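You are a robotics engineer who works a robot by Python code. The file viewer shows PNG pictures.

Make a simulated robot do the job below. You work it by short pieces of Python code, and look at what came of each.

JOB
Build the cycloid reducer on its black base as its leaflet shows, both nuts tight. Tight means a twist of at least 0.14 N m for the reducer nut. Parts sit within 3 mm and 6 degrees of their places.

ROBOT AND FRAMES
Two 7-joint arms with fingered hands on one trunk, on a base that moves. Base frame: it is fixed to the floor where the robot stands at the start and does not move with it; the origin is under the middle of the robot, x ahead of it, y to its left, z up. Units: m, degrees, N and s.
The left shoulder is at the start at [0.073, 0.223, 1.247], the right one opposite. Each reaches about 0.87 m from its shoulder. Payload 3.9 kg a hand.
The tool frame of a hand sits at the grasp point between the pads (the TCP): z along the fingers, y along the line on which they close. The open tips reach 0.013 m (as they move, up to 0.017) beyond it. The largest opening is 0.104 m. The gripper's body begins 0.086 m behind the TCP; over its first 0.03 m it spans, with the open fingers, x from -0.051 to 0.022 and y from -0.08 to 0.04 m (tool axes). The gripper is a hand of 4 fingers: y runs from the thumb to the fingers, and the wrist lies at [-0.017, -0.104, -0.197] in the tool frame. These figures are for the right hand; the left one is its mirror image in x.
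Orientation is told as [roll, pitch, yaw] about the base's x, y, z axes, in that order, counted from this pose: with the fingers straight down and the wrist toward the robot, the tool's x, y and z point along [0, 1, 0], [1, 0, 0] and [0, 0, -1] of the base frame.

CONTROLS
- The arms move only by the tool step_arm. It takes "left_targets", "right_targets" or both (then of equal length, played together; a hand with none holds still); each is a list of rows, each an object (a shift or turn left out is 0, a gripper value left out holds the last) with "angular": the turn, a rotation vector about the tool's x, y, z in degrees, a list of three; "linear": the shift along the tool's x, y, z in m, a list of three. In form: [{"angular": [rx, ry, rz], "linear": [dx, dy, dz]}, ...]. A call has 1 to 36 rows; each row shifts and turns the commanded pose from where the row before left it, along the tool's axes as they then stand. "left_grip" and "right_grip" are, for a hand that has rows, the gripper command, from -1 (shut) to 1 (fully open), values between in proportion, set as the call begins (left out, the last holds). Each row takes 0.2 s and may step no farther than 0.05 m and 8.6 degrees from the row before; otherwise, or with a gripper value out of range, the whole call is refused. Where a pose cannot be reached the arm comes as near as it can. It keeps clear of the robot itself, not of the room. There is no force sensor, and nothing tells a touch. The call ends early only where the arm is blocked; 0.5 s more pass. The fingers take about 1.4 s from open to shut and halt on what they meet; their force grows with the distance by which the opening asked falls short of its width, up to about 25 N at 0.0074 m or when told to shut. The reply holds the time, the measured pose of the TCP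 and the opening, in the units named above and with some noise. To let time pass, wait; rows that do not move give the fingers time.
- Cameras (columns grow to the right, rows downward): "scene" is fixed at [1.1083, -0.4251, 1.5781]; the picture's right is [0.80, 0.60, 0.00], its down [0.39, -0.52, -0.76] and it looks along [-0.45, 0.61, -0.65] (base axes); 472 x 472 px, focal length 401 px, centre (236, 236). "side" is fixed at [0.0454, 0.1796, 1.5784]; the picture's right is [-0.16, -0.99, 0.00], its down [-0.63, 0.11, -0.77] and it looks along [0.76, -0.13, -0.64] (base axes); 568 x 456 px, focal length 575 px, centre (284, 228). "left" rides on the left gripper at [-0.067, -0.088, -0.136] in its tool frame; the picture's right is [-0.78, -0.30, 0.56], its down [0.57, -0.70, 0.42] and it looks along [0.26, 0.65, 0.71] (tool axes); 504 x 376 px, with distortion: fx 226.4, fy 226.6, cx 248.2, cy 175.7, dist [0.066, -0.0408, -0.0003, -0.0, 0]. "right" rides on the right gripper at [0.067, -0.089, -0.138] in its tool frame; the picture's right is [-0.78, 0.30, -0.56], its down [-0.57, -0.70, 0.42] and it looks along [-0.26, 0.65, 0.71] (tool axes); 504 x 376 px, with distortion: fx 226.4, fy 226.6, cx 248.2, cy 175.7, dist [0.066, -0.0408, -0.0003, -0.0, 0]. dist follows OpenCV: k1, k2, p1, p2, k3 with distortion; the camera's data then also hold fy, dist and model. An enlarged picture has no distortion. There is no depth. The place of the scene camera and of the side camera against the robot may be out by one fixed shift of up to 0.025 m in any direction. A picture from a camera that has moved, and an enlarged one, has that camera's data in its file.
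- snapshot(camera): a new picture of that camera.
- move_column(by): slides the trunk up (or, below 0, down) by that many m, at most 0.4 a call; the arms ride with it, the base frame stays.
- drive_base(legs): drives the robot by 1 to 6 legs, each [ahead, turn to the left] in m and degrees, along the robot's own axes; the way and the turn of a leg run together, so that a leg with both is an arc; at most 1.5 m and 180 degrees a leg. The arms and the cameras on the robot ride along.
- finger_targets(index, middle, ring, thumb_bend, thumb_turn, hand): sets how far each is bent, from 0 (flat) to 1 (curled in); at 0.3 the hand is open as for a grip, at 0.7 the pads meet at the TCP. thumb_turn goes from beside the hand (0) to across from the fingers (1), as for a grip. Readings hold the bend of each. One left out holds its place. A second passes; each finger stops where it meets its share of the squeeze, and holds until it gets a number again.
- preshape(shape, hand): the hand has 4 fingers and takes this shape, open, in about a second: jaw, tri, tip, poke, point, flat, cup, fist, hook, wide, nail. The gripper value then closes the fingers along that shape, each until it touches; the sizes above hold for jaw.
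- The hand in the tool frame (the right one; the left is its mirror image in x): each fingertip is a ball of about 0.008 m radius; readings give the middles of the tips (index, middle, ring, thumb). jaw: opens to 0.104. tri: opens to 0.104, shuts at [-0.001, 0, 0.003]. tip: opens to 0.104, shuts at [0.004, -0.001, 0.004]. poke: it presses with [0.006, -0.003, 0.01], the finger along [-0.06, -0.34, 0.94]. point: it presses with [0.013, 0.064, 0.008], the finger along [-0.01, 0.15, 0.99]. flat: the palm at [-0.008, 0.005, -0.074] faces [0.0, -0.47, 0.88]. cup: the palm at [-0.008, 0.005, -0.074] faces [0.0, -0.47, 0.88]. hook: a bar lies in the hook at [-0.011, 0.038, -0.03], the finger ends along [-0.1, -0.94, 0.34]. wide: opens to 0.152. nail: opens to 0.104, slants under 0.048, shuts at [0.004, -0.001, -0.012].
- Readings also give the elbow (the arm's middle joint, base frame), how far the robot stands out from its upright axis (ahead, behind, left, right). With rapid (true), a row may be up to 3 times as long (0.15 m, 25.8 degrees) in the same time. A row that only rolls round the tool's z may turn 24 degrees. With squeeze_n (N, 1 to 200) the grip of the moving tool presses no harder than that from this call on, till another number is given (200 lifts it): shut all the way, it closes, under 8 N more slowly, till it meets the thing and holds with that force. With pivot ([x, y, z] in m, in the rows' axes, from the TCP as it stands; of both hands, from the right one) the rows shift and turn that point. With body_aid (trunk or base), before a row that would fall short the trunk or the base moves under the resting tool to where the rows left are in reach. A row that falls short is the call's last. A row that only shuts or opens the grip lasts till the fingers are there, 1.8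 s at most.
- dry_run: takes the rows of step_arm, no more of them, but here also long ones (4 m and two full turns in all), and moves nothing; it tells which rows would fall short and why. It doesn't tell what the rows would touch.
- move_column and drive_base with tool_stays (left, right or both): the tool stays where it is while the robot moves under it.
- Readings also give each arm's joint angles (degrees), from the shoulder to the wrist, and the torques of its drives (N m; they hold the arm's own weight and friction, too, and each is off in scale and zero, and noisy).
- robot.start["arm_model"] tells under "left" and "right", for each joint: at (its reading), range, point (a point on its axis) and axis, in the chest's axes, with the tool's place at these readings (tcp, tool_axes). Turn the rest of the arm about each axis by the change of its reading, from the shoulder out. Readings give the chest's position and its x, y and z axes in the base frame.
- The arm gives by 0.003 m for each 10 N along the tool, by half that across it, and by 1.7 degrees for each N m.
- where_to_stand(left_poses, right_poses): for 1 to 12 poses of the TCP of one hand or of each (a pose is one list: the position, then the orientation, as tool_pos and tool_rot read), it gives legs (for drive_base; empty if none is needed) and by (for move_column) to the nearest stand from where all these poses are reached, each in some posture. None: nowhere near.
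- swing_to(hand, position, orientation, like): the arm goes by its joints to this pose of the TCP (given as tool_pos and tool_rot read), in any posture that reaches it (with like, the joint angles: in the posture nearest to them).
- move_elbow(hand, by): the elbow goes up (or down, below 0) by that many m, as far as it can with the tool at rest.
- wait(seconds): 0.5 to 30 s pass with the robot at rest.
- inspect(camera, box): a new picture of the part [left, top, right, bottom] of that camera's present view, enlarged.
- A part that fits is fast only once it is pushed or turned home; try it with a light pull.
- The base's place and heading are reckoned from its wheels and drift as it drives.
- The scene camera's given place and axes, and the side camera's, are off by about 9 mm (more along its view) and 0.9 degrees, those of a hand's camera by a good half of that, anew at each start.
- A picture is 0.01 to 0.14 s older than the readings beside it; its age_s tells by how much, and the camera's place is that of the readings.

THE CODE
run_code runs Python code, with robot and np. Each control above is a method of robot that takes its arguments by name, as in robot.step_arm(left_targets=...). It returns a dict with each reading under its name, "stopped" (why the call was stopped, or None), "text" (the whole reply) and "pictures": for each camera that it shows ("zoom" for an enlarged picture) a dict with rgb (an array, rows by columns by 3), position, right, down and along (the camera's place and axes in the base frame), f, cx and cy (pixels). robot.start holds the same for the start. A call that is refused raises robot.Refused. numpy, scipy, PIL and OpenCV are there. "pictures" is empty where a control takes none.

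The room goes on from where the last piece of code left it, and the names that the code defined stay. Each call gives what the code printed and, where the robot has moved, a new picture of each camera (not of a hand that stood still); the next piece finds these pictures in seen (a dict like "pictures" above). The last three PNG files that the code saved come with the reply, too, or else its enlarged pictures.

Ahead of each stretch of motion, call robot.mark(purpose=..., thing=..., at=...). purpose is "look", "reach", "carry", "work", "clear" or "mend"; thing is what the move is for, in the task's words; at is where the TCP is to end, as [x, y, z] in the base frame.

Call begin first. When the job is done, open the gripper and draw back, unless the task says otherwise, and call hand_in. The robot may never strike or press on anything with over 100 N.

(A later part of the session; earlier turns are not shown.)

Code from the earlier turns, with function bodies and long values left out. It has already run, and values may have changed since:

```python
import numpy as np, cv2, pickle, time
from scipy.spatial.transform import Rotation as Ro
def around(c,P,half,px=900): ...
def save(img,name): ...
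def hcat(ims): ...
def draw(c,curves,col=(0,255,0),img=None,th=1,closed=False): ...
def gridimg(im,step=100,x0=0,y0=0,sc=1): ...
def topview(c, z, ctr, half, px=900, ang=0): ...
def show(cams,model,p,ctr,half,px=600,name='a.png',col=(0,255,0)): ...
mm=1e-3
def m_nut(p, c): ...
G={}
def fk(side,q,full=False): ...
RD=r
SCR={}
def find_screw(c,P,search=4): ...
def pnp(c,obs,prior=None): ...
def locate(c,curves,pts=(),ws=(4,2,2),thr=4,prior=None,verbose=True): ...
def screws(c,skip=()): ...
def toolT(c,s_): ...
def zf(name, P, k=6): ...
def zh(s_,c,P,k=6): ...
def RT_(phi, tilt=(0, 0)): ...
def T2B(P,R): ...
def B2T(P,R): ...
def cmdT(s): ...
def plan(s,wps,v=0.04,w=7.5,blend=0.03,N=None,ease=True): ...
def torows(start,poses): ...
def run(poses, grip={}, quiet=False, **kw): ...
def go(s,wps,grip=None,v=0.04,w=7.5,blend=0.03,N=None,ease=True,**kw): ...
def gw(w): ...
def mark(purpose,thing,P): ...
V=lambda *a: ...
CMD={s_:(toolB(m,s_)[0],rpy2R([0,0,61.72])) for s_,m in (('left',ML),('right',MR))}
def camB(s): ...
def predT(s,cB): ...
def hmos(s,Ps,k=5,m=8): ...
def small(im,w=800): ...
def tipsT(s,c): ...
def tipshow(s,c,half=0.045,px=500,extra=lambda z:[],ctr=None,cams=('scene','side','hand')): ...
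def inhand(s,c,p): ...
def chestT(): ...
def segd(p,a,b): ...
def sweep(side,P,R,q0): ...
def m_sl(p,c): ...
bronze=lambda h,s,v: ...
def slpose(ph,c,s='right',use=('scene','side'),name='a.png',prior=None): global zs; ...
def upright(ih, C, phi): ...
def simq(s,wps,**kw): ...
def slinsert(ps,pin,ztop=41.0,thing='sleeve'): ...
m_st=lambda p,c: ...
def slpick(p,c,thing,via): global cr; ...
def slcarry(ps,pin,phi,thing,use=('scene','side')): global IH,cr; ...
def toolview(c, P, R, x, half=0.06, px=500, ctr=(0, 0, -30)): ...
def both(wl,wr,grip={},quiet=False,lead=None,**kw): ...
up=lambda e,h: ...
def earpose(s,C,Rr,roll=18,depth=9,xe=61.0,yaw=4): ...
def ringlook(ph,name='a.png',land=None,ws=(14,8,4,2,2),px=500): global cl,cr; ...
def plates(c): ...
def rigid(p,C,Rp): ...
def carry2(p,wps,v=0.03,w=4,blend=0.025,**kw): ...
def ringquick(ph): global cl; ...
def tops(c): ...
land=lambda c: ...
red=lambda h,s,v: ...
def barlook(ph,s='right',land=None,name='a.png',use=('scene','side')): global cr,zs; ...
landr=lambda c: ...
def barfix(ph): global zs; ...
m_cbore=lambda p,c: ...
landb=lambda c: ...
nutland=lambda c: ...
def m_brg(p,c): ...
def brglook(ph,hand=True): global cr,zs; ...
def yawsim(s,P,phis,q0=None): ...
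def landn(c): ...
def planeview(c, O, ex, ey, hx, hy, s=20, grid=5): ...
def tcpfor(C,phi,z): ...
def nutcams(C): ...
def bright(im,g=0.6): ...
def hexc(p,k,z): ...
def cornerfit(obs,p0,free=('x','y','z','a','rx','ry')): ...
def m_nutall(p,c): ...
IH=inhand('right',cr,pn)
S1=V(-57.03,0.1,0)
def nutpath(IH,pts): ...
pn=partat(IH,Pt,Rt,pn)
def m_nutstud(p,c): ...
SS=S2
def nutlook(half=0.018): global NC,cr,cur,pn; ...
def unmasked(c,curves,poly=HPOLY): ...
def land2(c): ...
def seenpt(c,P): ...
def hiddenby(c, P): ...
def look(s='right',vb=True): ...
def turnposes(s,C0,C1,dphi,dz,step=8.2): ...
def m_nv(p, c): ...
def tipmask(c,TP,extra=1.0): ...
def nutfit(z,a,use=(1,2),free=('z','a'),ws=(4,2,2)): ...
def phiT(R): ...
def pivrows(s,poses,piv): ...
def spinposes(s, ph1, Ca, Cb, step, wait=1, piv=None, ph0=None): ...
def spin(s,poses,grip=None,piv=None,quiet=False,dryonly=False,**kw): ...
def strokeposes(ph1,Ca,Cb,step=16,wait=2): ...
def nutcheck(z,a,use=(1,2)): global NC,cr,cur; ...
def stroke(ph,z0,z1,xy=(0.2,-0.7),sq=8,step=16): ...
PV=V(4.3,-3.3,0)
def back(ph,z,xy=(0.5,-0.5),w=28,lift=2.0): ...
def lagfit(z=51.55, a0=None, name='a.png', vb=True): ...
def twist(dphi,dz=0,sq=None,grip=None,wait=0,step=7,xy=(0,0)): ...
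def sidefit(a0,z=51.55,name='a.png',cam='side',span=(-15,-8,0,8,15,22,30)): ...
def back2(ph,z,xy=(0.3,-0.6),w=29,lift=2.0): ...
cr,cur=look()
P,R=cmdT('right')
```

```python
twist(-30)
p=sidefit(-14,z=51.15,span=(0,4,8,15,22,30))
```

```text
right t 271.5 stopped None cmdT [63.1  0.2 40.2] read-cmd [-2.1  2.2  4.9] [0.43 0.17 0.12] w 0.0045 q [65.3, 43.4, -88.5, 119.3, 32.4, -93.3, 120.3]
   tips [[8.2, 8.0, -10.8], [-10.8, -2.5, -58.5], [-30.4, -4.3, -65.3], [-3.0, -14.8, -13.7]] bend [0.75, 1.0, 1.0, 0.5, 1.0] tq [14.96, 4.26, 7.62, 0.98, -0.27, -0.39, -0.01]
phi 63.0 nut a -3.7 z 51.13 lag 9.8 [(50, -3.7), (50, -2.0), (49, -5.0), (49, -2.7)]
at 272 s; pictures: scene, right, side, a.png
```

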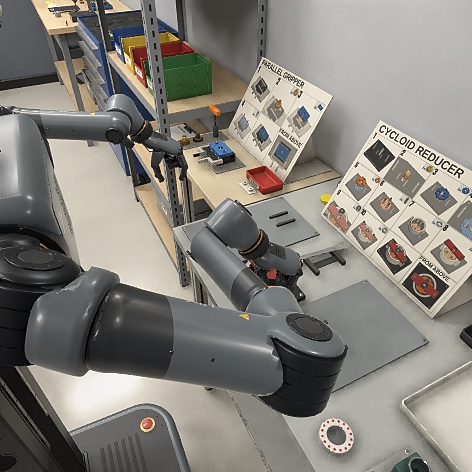

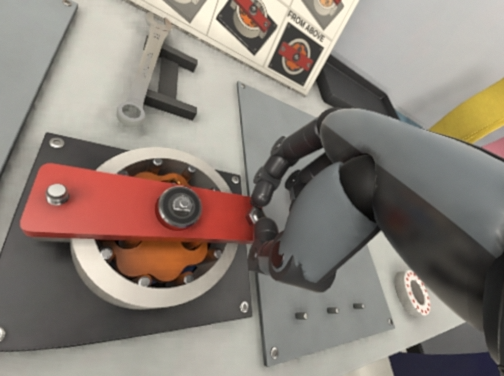

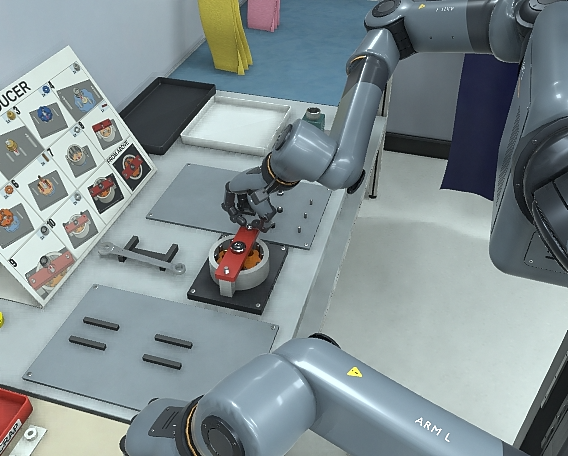

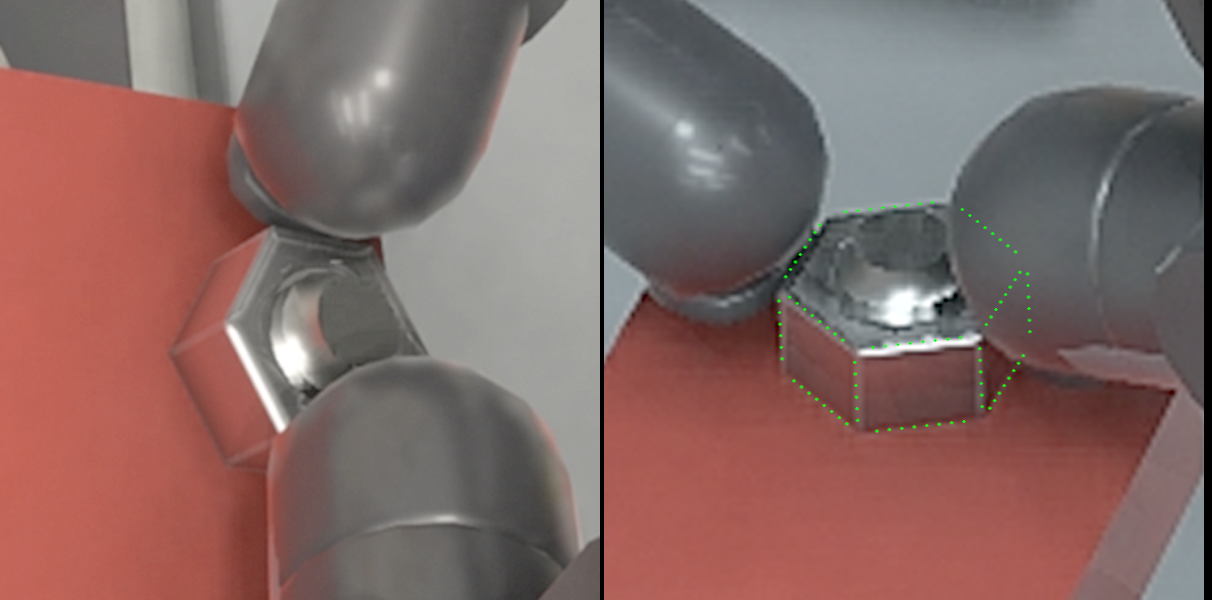

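```python
def wrenchest(tq,tq0,q,at):
    cp,cR=chestT(); P,R,pts,axs=fk('right',q,True); A=axs@cR.T; W=pts@cR.T+cp; tcp=cR@P+cp
    at=at+(tcp-cmdT('right')[0])*0
    J=np.vstack([np.cross(A,at-W).T,A.T]); sd=np.array([.45,.45,.35,.35,.08,.08,.04])
    M=np.vstack([J.T/sd[:,None],np.diag([1/30,1/30,1/30,1/0.08,1/0.08,1/5])]); b=np.r_[(np.array(tq)-tq0)/sd,np.zeros(6)]
    x=np.linalg.lstsq(M,b,rcond=None)[0]; cov=np.linalg.inv(M.T@M)
    print('force',np.round(x[:3],1),'moment',np.round(x[3:],3),'sd Mz',round(float(np.sqrt(cov[5,5])),3),'res',np.round(J.T@x-(np.array(tq)-tq0),2))
wrenchest(RD['right_joint torques'],np.array([14.1,1.72,8.12,2.39,-0.27,0.18,0.07]),RD['right_joint angles'],SS+V(0,0,51))
for t0 in ([16.64,2.43,10.15,3.56,-0.78,-0.09,0.05],[16.63,1.01,9.19,4.45,-0.55,0.21,0.03],[16.92,1.78,9.3,3.8,-0.73,0.01,0.11]):
    wrenchest(RD['right_joint torques'],np.array(t0),RD['right_joint angles'],SS+V(0,0,51))
twist(-14)
p=sidefit(-28,z=51.1,span=(8,15,20,25))
```

```text
force [ 3.2  1.9 -0.6] moment [-0.038  0.023  0.073] sd Mz 0.065 res [-0.98 -0.58  0.14 -0.04 -0.06 -0.04 -0.  ]
force [ 2.5  4.  -7.2] moment [ 0.008 -0.008  0.041] sd Mz 0.065 res [-0.46  0.08  0.32 -0.    0.    0.   -0.  ]
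force [ 3.9  5.7 -6.6] moment [-0.025  0.014  0.042] sd Mz 0.065 res [ 0.03 -0.24 -0.28  0.03 -0.03 -0.02  0.  ]
force [ 3.2  4.3 -6.6] moment [-0.032  0.013  0.108] sd Mz 0.065 res [ 0.05 -0.2  -0.37  0.08 -0.04 -0.01  0.01]
right t 272.3 stopped None cmdT [63.2 -1.1 40.2] read-cmd [-0.1  3.   5.2] [ 0.41 -0.16  0.22] w 0.0045 q [63.8, 38.1, -85.0, 115.3, 36.7, -103.2, 129.8]
   tips [[8.2, 8.0, -10.8], [-10.8, -2.5, -58.5], [-30.4, -4.3, -65.3], [-3.0, -14.8, -13.7]] bend [0.75, 1.0, 1.0, 0.5, 1.0] tq [14.37, 3.16, 7.4, 1.73, -0.11, -0.51, 0.1]
phi 49.0 nut a -11.8 z 51.12 lag 15.7 [(49, -11.8), (49, -11.8), (46, -10.9), (42, -13.8)]
at 272 s; pictures: scene, right, side, a.png
```

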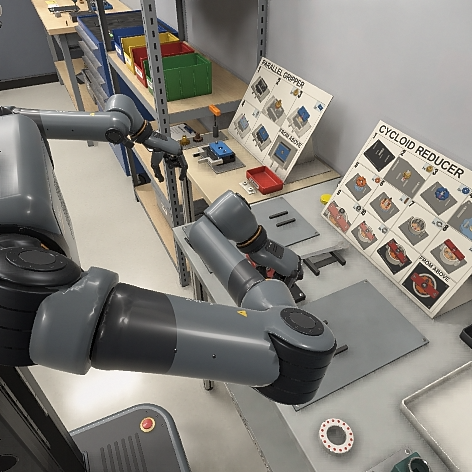

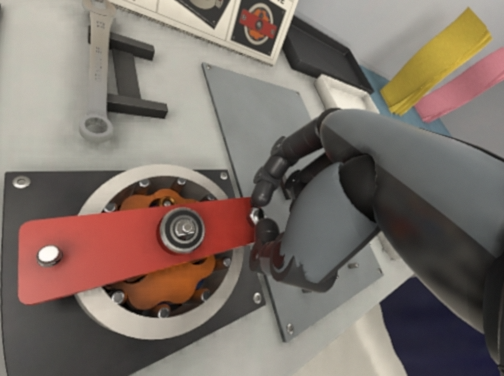

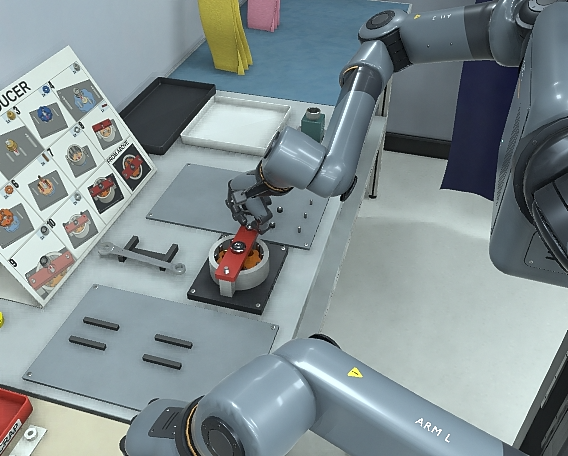

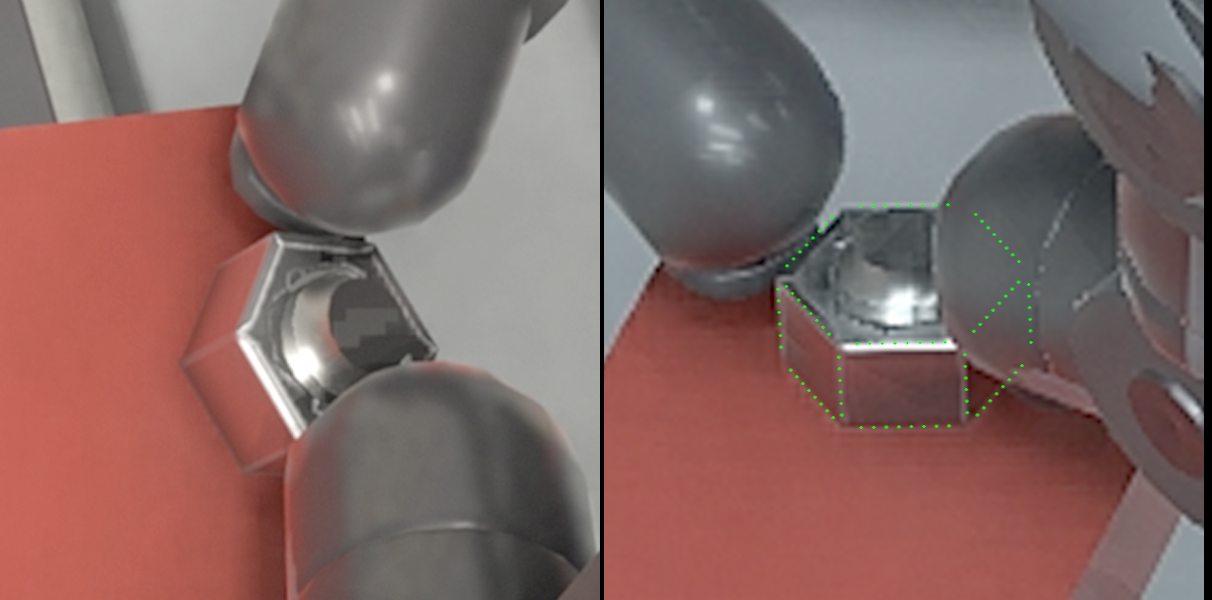

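```python
G['n1a']=-11.8
P,R=cmdT('right')
N2=V(240.68,-0.96,0); PC=V(4.3,-2.3,0)
Pe,Re=tcpfor(N2,222,-4.5*mm); Pe=Pe-V(0,0.6,0)
rel=[T2B(P+V(0,0,4.5),R),T2B(P+V(0,0,5.5),R)]
old=CMD['right']; CMD['right']=rel[-1]
wps=[(P+V(0,0,24),RT_(55)),(V(105,-3,72),RT_(95)),(V(170,-2,62),RT_(150)),(V(226,0,36),RT_(200)),(Pe+V(0,0,16),RT_(219)),(Pe,Re)]
pl=rel+plan('right',wps,v=0.016,w=8.2,blend=0.02); CMD['right']=old; print(len(pl))
rr=robot.dry_run(right_targets=torows(CMD['right'],pl))['text']; print(rr[:300])
if rr.startswith('every row'):
    mark('reach','nut',Pe)
    run({'right':pl},{'right':gw(24)},squeeze_n=5)
    def landm(c): return nutland(c)
    cr,cur=look()
    save(small(draw(cr,cur+m_nut(G['nut2'],cr)),1100),'b.png')
    save(tipshow('right',cr,0.03,560,ctr=N2),'a.png'); print(np.round(tipsT('right',cr)*1000,1))
```

```text
27
every row is in reach
right fingertips at the last pose, as now bent (base frame): [[0.969, 0.009, 0.882], [0.974, 0.031, 0.929], [0.97, 0.049, 0.936], [0.988, 0.026, 0.884]]
right t 278.1 stopped None cmdT [236.1   0.1  -4.5] read-cmd [2.9 1.2 0.3] [ 0.12 -0.05 -0.08] w 0.0251 q [69.7, 58.3, -86.3, 82.8, 127.7, -75.3, -108.4]
   tips [[9.4, 18.7, -12.1], [-11.3, -2.6, -45.9], [-29.8, -7.1, -53.1], [-0.2, -21.2, -13.3]] bend [0.72, 0.93, 0.95, 0.5, 1.0] tq [21.55, 5.94, 10.28, -0.33, -0.11, -0.06, 0.14]
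Traceback (most recent call last):
  File "code142", line 14, in <module>
    cr,cur=look()
           ~~~~^^
  File "code121", line 22, in look
    k=locate(k,cur,pts=obs,ws=(6,3,2,2),prior=(0.002,0.006),verbose=False)
ValueError: need at least one array to concatenate
at 278 s; pictures: scene, right, side, 2246_zoom.png, 2247_zoom.png, 2248_zoom.png
```

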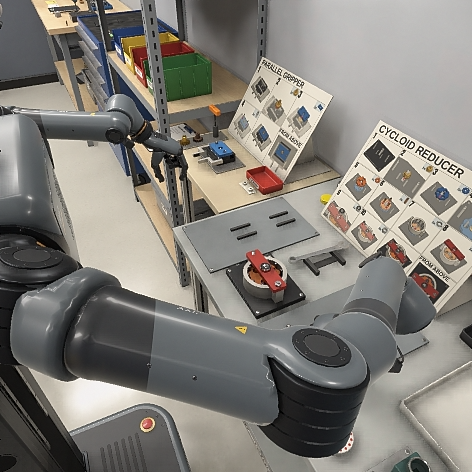

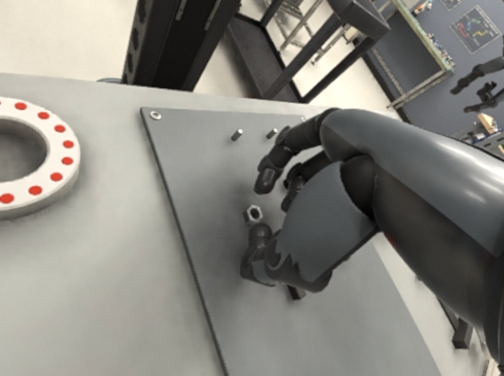

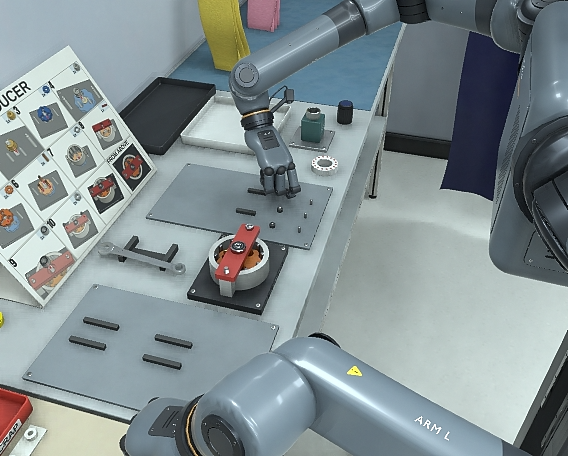

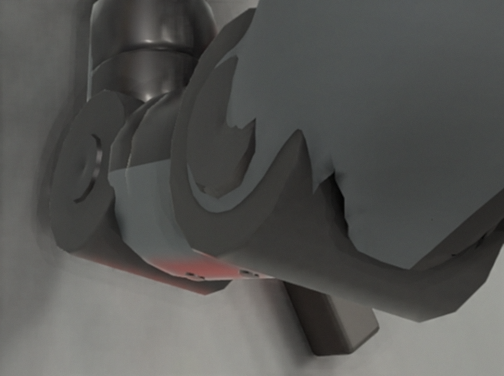

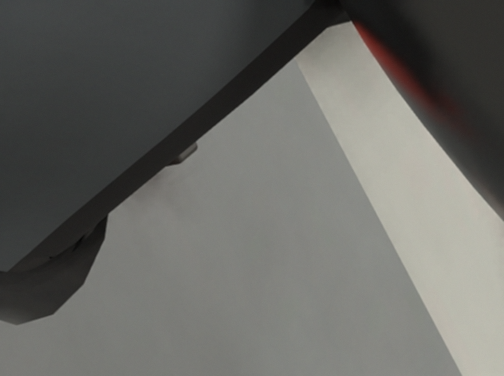

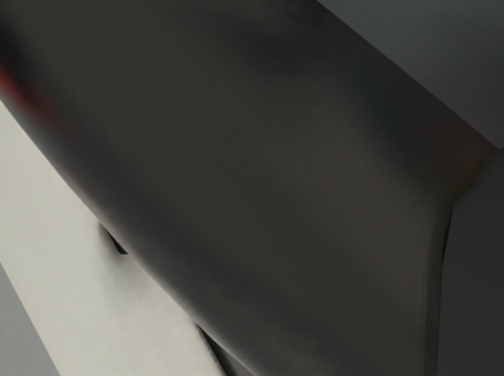

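```python
def lookmat(nut=True):
    s='right'; c0=predT(s,camB(s)); c,cB=hmos(s,np.vstack([np.array([SCR['C1'],SCR['C2']]),plates(c0)[0],V(240,0,0)[None],V(290,120,-9)[None],V(290,-95,-9)[None]]),5)
    obs=[]
    for k in ('C1','C2','C3'):
        if seenpt(c,SCR[k]):
            uv,sc=find_screw(c,SCR[k],6); print(k,round(sc,2))
            if sc>0.45: obs.append((SCR[k],uv))
    cur=unmasked(c,plates(c)[:24])+(m_nut(G['nut2'],c) if nut else [])
    k=locate(c,cur,pts=obs,ws=(14,8,4,2,2),prior=(0.002,0.003))
    P,R=toolT(k,s); Pc,Rc=cmdT(s); print('seen-cmd',np.round((P-Pc)*1000,2),np.round(np.degrees(Ro.from_matrix(R@Rc.T).as_rotvec()),2),'seen',np.round(P*1000,2))
    return k,cur+[o[0] for o in obs]
cr,cur=lookmat()
save(small(draw(cr,cur),1100),'b.png')
save(tipshow('right',cr,0.03,560,ctr=N2),'a.png'); print(np.round(tipsT('right',cr)*1000,1))
WS=[zf('scene',V(-25,170,0),4),zf('side',V(-25,170,0),3)]
save(hcat([topview(c,0.003,V(-10,170,0),0.11,800) for c in WS]),'c.png')
```

```text
C2 0.71
locate: shift [0.81 1.17 1.19] turn [-0.01  0.06 -0.05] n 128 1 med 0.13 sd [0.38 0.35 0.2 ]
seen-cmd [ 1.38  0.68 -0.36] [ 0.03 -0.02 -0.06] seen [237.47   0.78  -4.86]
[[229.8 -18.7   7.2]
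 [231.8  10.9  41. ]
 [222.8  27.7  48.2]
 [253.1  15.1   8.5]]
at 278 s; pictures: b.png, a.png, c.png
```

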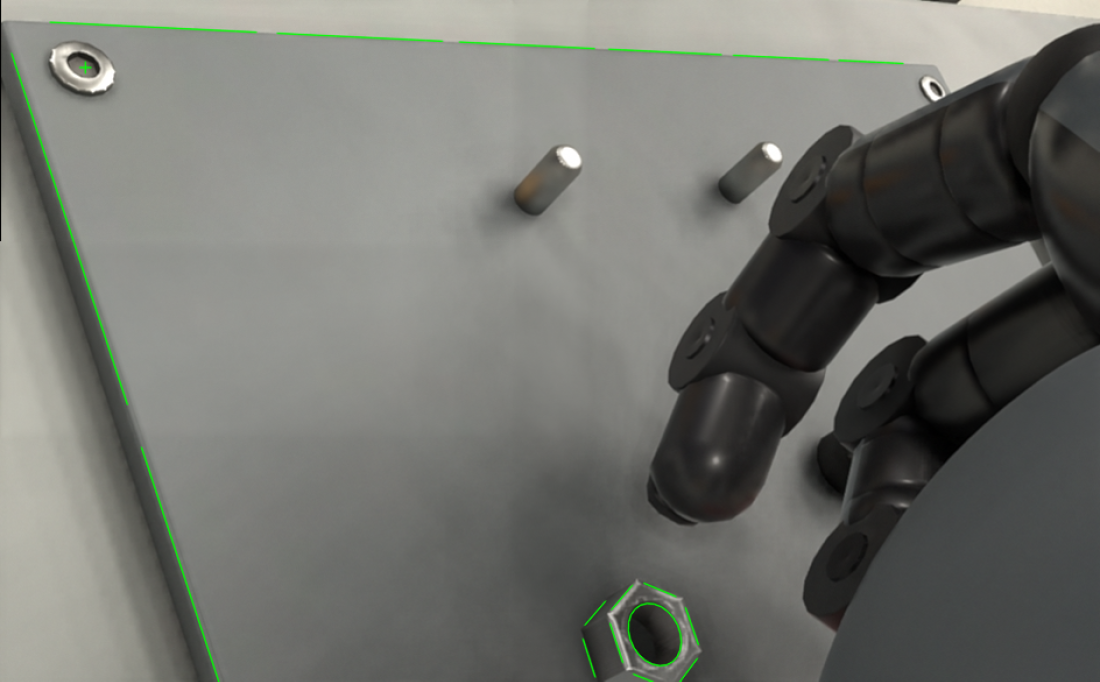

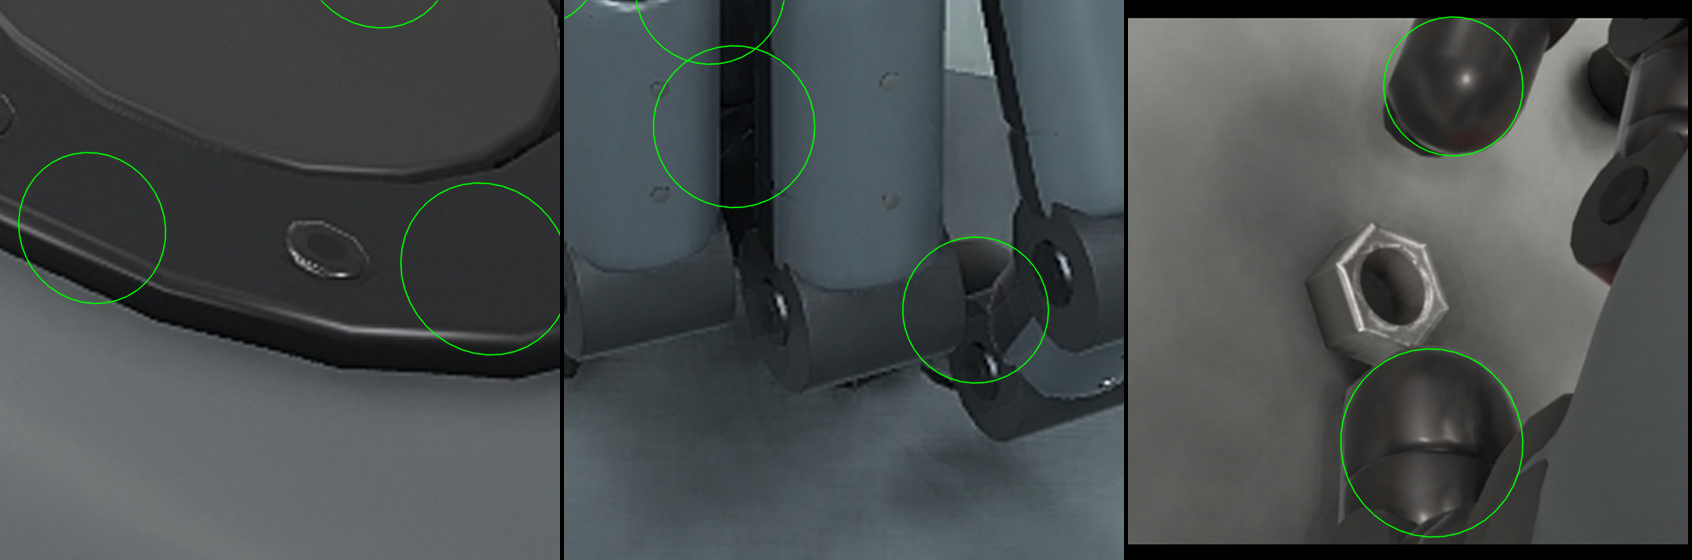

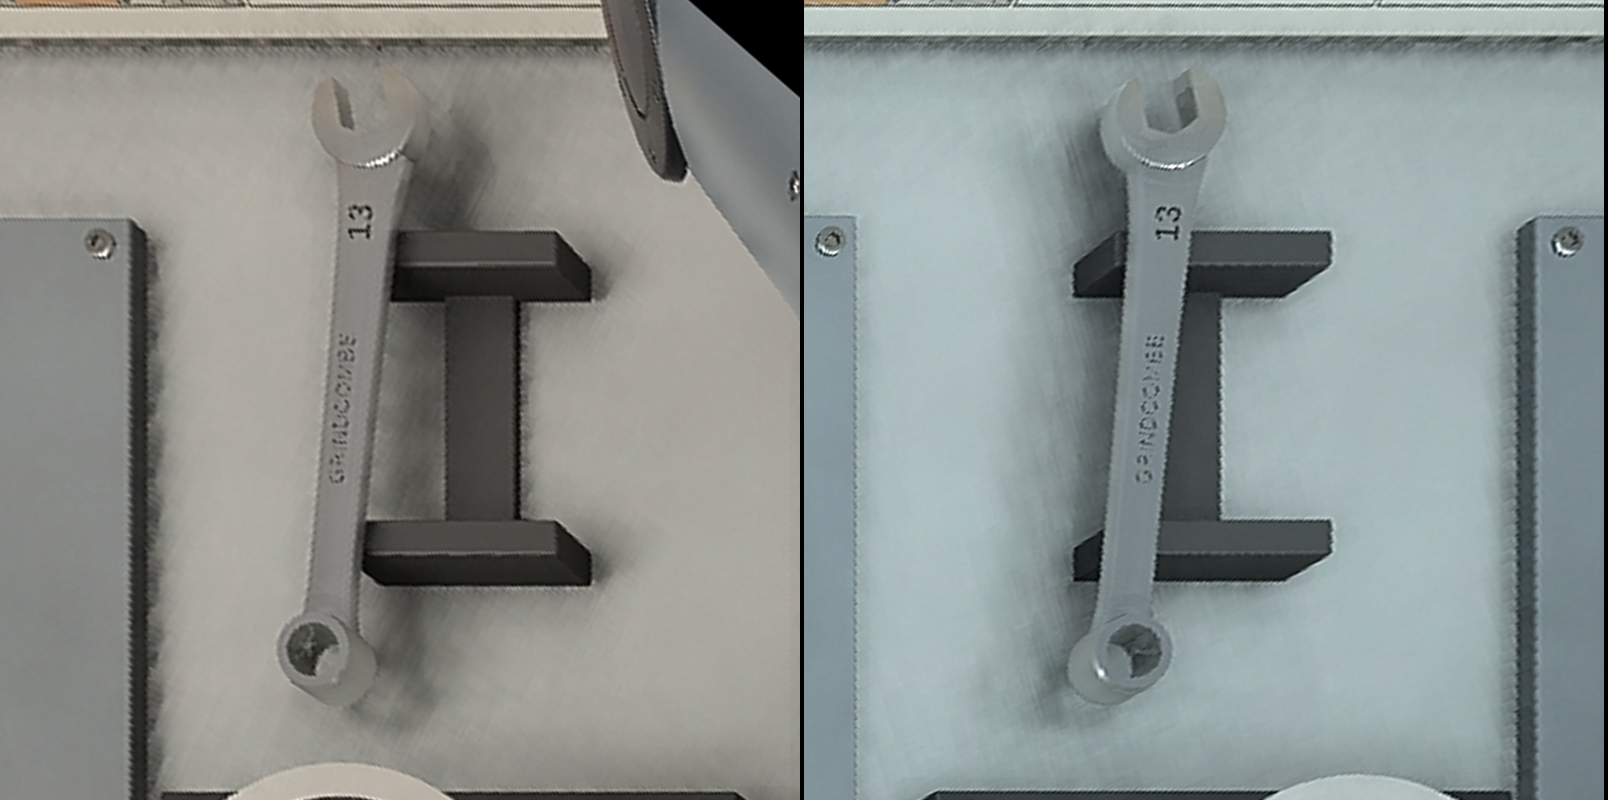

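```python
WZ={k:[zf('scene',Pq,6),zf('side',Pq,6)] for k,Pq in dict(ring=V(-32,101,3),mid=V(-25,170,2),open=V(-20,245,3)).items()}
P,R=cmdT('right'); P=P+V(-1.3,-0.1,-6.6)
mark('reach','nut',P)
go('right',[(P+V(0,0,3),R),(P,R)],v=0.004,blend=0.002,quiet=True)
run({'right':[CMD['right']]*4},{'right':-1},squeeze_n=5)
cr,cur=lookmat(False)
save(tipshow('right',cr,0.025,600,ctr=N2,cams=('hand',)),'a.png'); print(np.round(tipsT('right',cr)*1000,1))
```

```text
right t 280.8 stopped None cmdT [234.8  -0.  -11.1] read-cmd [1.1 0.9 1.4] [ 0.11 -0.19 -0.18] w 0.0071 q [69.2, 57.7, -86.3, 82.5, 127.3, -74.8, -108.4]
   tips [[8.5, 7.7, -11.3], [-11.1, -3.0, -54.3], [-30.2, -5.3, -60.5], [-0.3, -14.9, -12.9]] bend [0.75, 0.98, 1.0, 0.5, 1.0] tq [20.63, 5.51, 9.82, -0.61, -0.09, -0.1, 0.06]
C2 0.71
locate: shift [-0.32  0.64  0.74] turn [0.02 0.01 0.05] n 76 1 med 0.08 sd [0.51 1.05 1.35]
seen-cmd [0.83 0.46 0.99] [-0.01 -0.12 -0.16] seen [235.62   0.45 -10.11]
[[235.5 -11.    1.2]
 [230.3  10.7  44.2]
 [219.3  26.5  50.4]
 [246.5  10.6   2.8]]
at 281 s; pictures: scene, right, side, a.png
```

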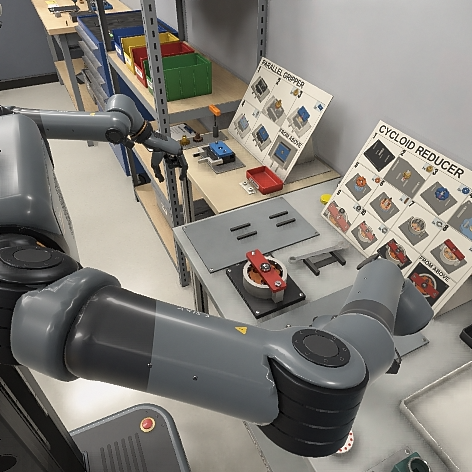

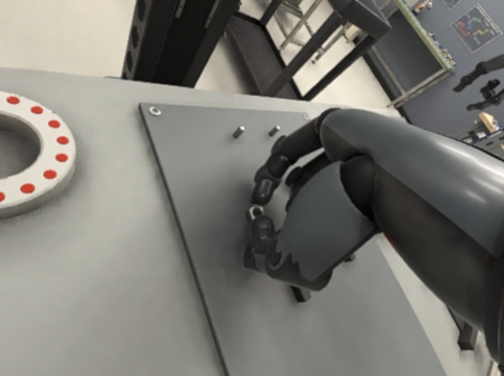

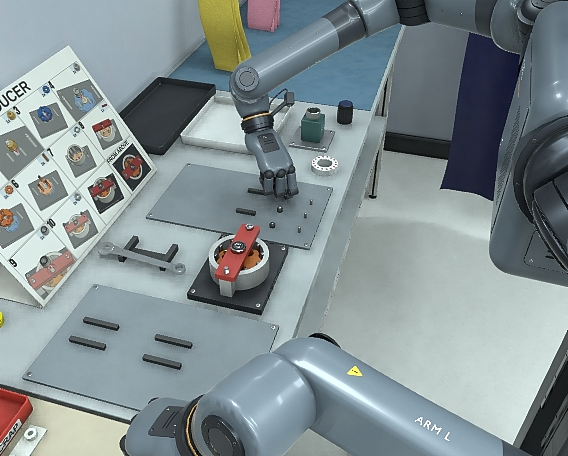

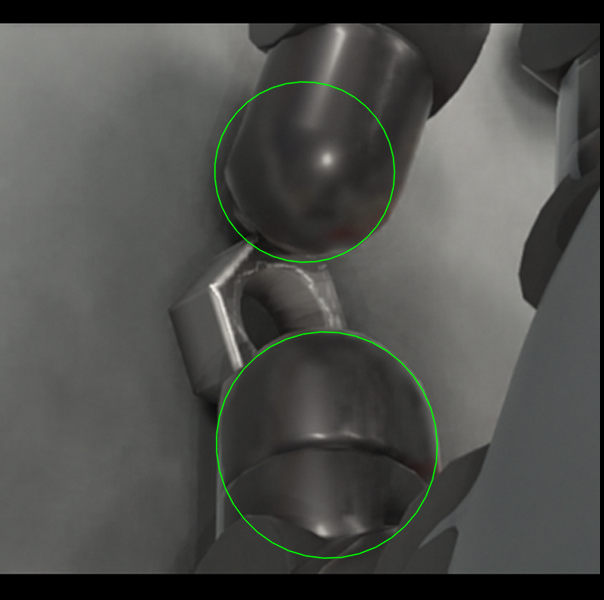

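```python
SS=S1
P,R=cmdT('right')
IH0=IH
Ph,Rh=RT_(300),None
def flat(C,ph,ztop):
    R=RT_(ph); return np.array([C[0],C[1],ztop*mm])-R@IH0[0],R
lift=plan('right',[(P+V(0,0,26),R)],v=0.008,ease=False)
old=CMD['right']; CMD['right']=lift[-1]
wps=[flat(V(232,0,0),228,52),flat(V(170,0,0),245,84),flat(V(40,0,0),272,90),flat(V(-45,0,0),292,84),flat(S1+V(0.4,-0.7,0),299,74),flat(S1+V(0.4,-0.7,0),300,66)]
pl=lift+plan('right',wps,v=0.022,w=7,blend=0.03); CMD['right']=old; print(len(pl))
rr=robot.dry_run(right_targets=torows(CMD['right'],pl))['text']; print(rr[:300])
if rr.startswith('every row'):
    mark('carry','nut',wps[-1][0])
    run({'right':pl})
    IH=IH0; nutlook()
    save(small(draw(cr,cur),1000),'b.png')
else: save(np.zeros((8,8,3),np.uint8),'a.png')
```

```text
22
every row is in reach
right fingertips at the last pose, as now bent (base frame): [[0.716, 0.136, 0.946], [0.696, 0.145, 0.988], [0.677, 0.147, 0.995], [0.706, 0.158, 0.947]]
right t 285.6 stopped None cmdT [-58.2  -5.4  58.4] read-cmd [0.7 2.2 0.6] [ 0.07  0.   -0.28] w 0.0065 q [87.5, 0.7, -84.6, 50.4, 111.8, -108.2, -145.0]
   tips [[8.5, 7.7, -11.3], [-11.0, -3.0, -54.9], [-30.7, -5.9, -61.6], [-0.3, -14.9, -12.9]] bend [0.75, 0.99, 1.0, 0.5, 1.0] tq [22.82, 4.24, 7.76, -0.47, -0.38, -0.27, 0.16]
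[('C1', 0.59), ('B3', 0.6), ('B4', 0.68)] [8.2 1.4 9.2] inliers 119 of 202 
 seen-cmd [-0.41  1.76  1.59] [ 0.59  0.53 -0.7 ] seen [-58.65  -3.67  59.95]
nut if rigid {'x': -56.91, 'y': 1.06, 'z': 67.63, 'a': -141.17, 'rx': -2.51, 'ry': 1.1}
at 286 s; pictures: scene, right, side, a.png, b.png
```

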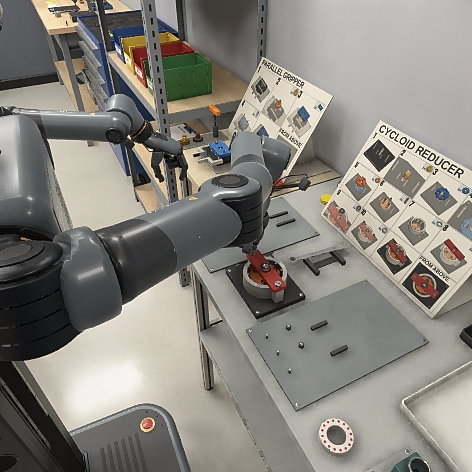

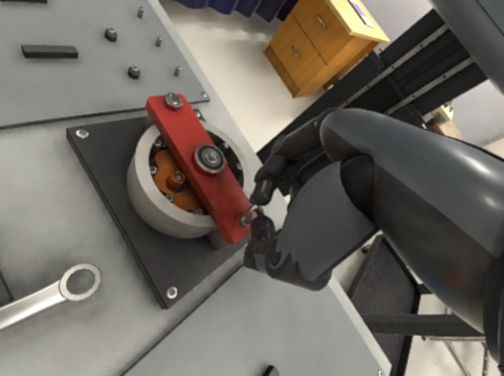

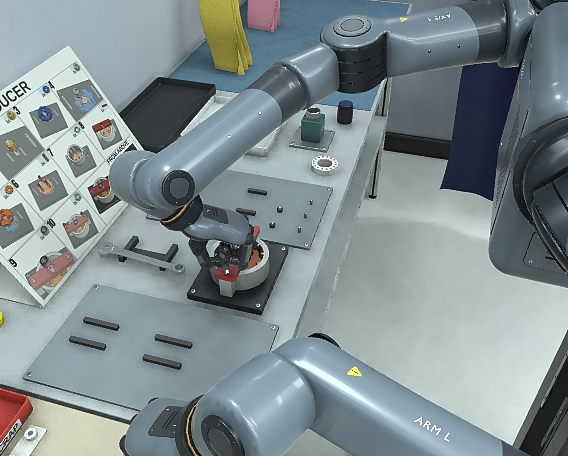

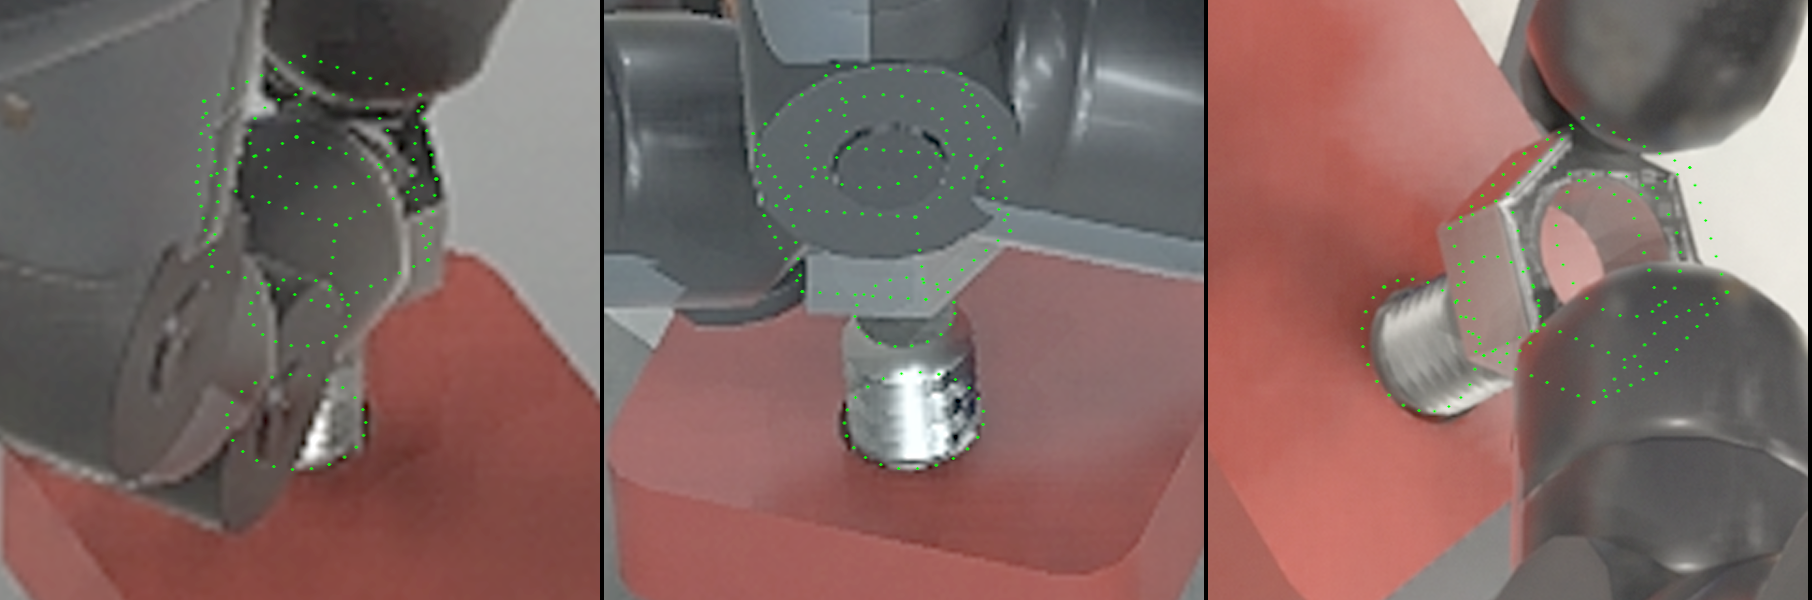

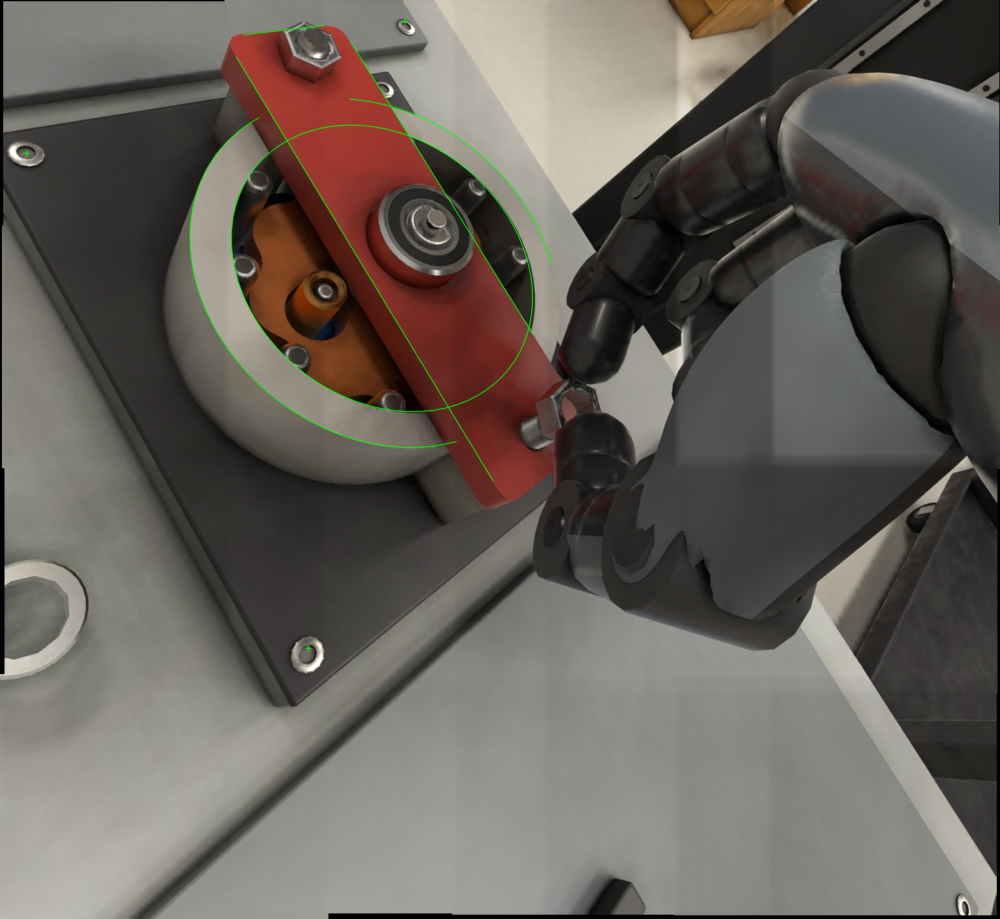

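```python
def look2(s='right',vb=True,extra=[],poly=None):
    c0=predT(s,camB(s)); c,cB=hmos(s,np.vstack(landb(c0)+list(SCR.values())+list(extra)),5)
    obs=[];names=[]
    for k,P in SCR.items():
        if seenpt(c,P) and not hiddenby(c,P):
            uv,sc=find_screw(c,P,6)
            if sc>0.45: obs.append((P,uv)); names.append((k,round(sc,2)))
    k,r=pnp(c,obs,prior=(0.0015,0.003)) if obs else (c,[])
    cur=unmasked(k,plates(k)); cur=[L for L in cur if not hiddenby(k,L[0]) and not hiddenby(k,L[-1])]
    cur+=unmasked(k,[q for q in screws(k,()) if not hiddenby(k,q.mean(0))])
    k=locate(k,cur,pts=obs,ws=(4,3,2),prior=(0.002,0.006),verbose=vb)
    P,R=toolT(k,s); Pc,Rc=cmdT(s)
    if vb: print(names,np.round([np.linalg.norm(k.proj(a)-b) for a,b in obs],1),'\n seen-cmd',np.round((P-Pc)*1000,2),np.round(np.degrees(Ro.from_matrix(R@Rc.T).as_rotvec()),2),'seen',np.round(P*1000,2))
    return k,cur+[o[0] for o in obs]
print(len(plates(cr)))
cr,cur=look2(extra=[V(-32,130,3)[None]])
save(small(draw(cr,cur+landb(cr)),1100),'b.png')
C=SS+V(0,0,60); NC=nutcams(C); NZ=[around(c,C,0.014,600) for c in NC]
save(hcat([gridimg(bright(z.img),50) for z in NZ]),'a.png')
WH1=zh('right',cr,V(-32,101,3),6)
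save(hcat([bright(topview(c,0.0035,V(-32,103,0),0.018,600)) for c in WZ['ring']+[WH1]]),'c.png')
```

```text
72
locate: shift [ 0.17 -0.26 -0.1 ] turn [-0.04  0.01 -0.02] n 257 3 med 0.19 sd [0.12 0.13 0.12]
[('C1', 0.59), ('B3', 0.59), ('B4', 0.68)] [1.3 2.8 3.1] 
 seen-cmd [ 0.25  0.74 -0.61] [-0.13 -0.03 -0.27] seen [-57.99  -4.69  57.75]
at 286 s; pictures: b.png, a.png, c.png
```

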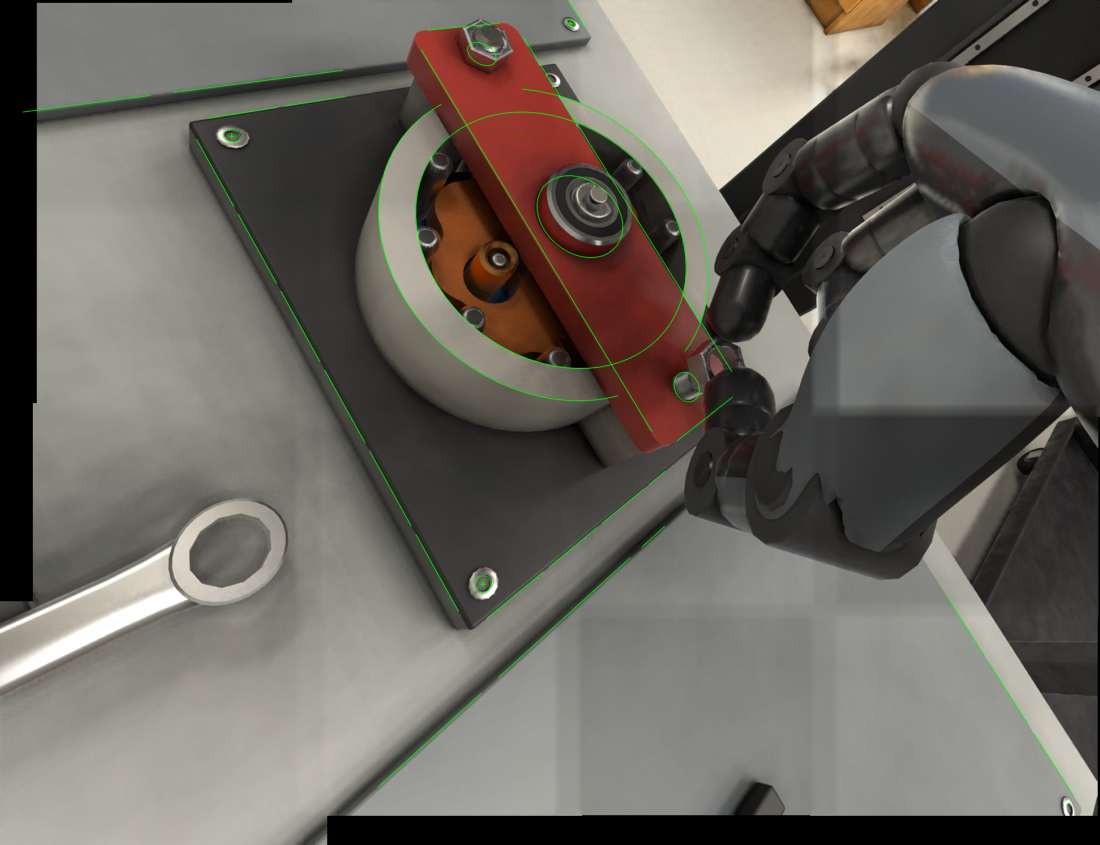

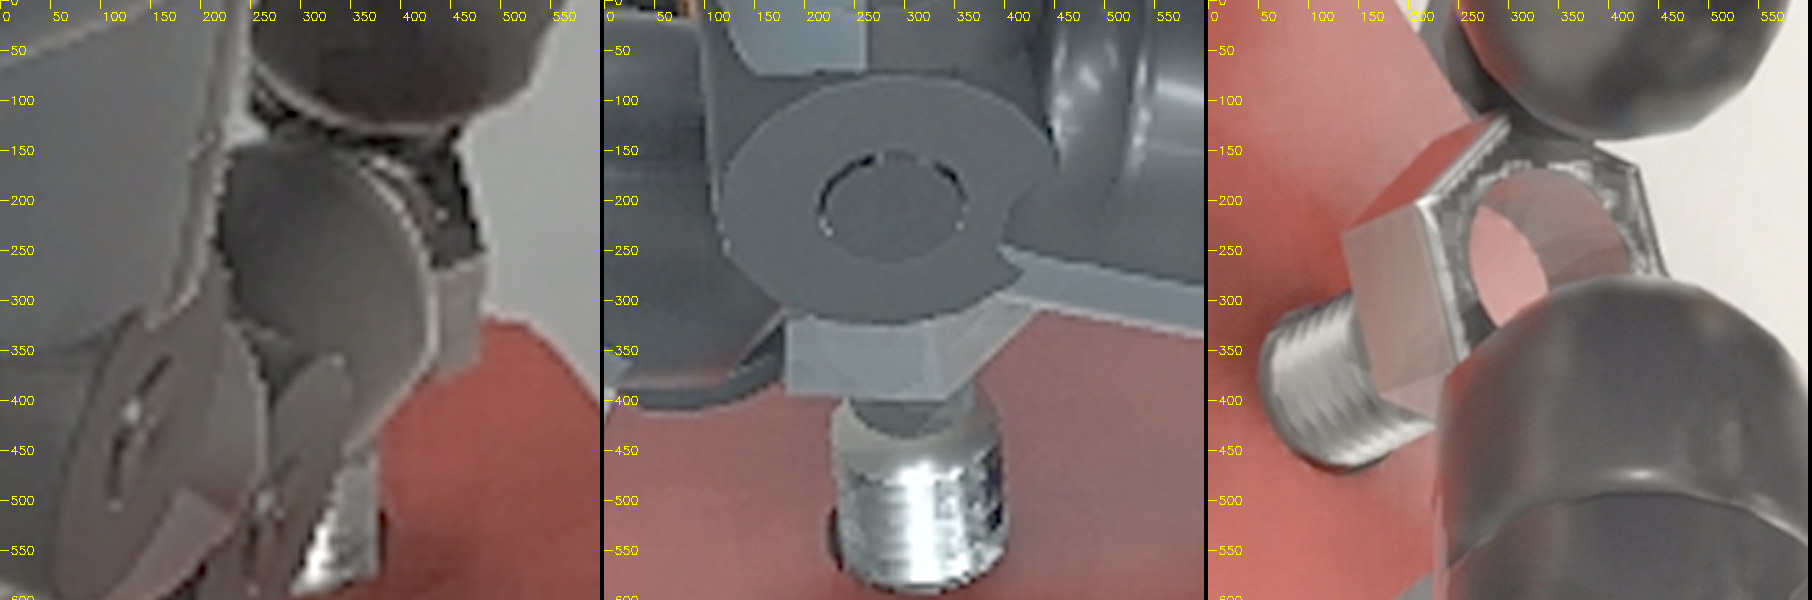

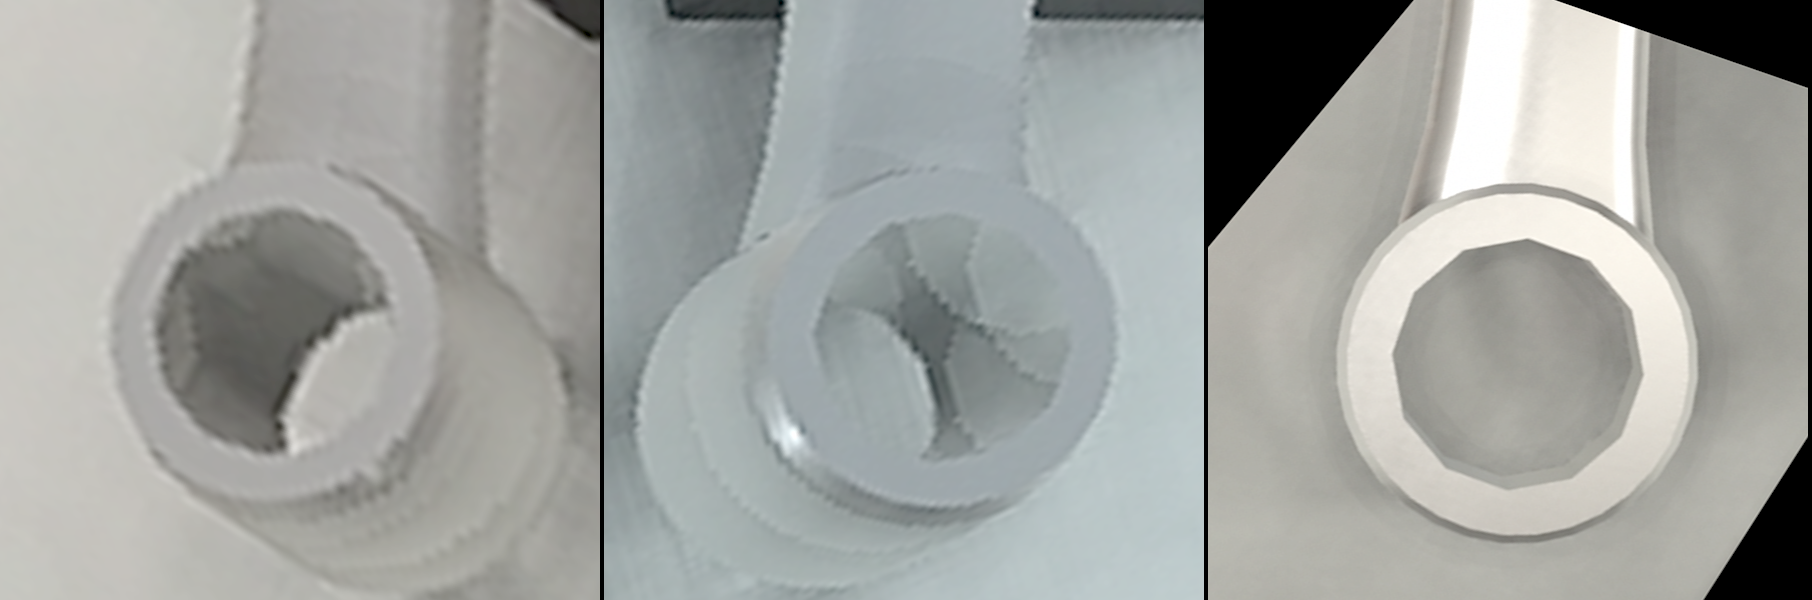

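```python
zs,zd,zhh=NZ
obs=[(zhh,2,0,(300,118)),(zhh,3,0,(215,205)),(zhh,1,0,(432,168)),(zhh,3,-6.4,(133,237)),(zhh,4,-6.4,(170,398)),
     (zd,5,-6.4,(184,395)),(zd,0,-6.4,(343,398)),(zd,1,-6.4,(432,310)),(zs,3,0,(485,258)),(zs,4,0,(458,145)),(zs,3,-6.4,(478,365))]
pn=cornerfit(obs,dict(pn,z=65))
save(bright(show(NC,m_nutstud,pn,C,0.014,600,None)),'a.png')
IH=inhand('right',cr,pn); print(np.round(IH[0]*1000,2))
```

```text
{'x': -56.45, 'y': 1.36, 'z': 65.39, 'a': -140.08, 'rx': -2.1, 'ry': -2.81} [2, -11, -6, -2, -2, 2, -1, 2, 2, 2, -1, -1, -2, 4, 13, -4, -2, -3, 0, 10, 0, -3]
[ 4.33 -4.47 -7.65]
at 286 s; pictures: a.png
```

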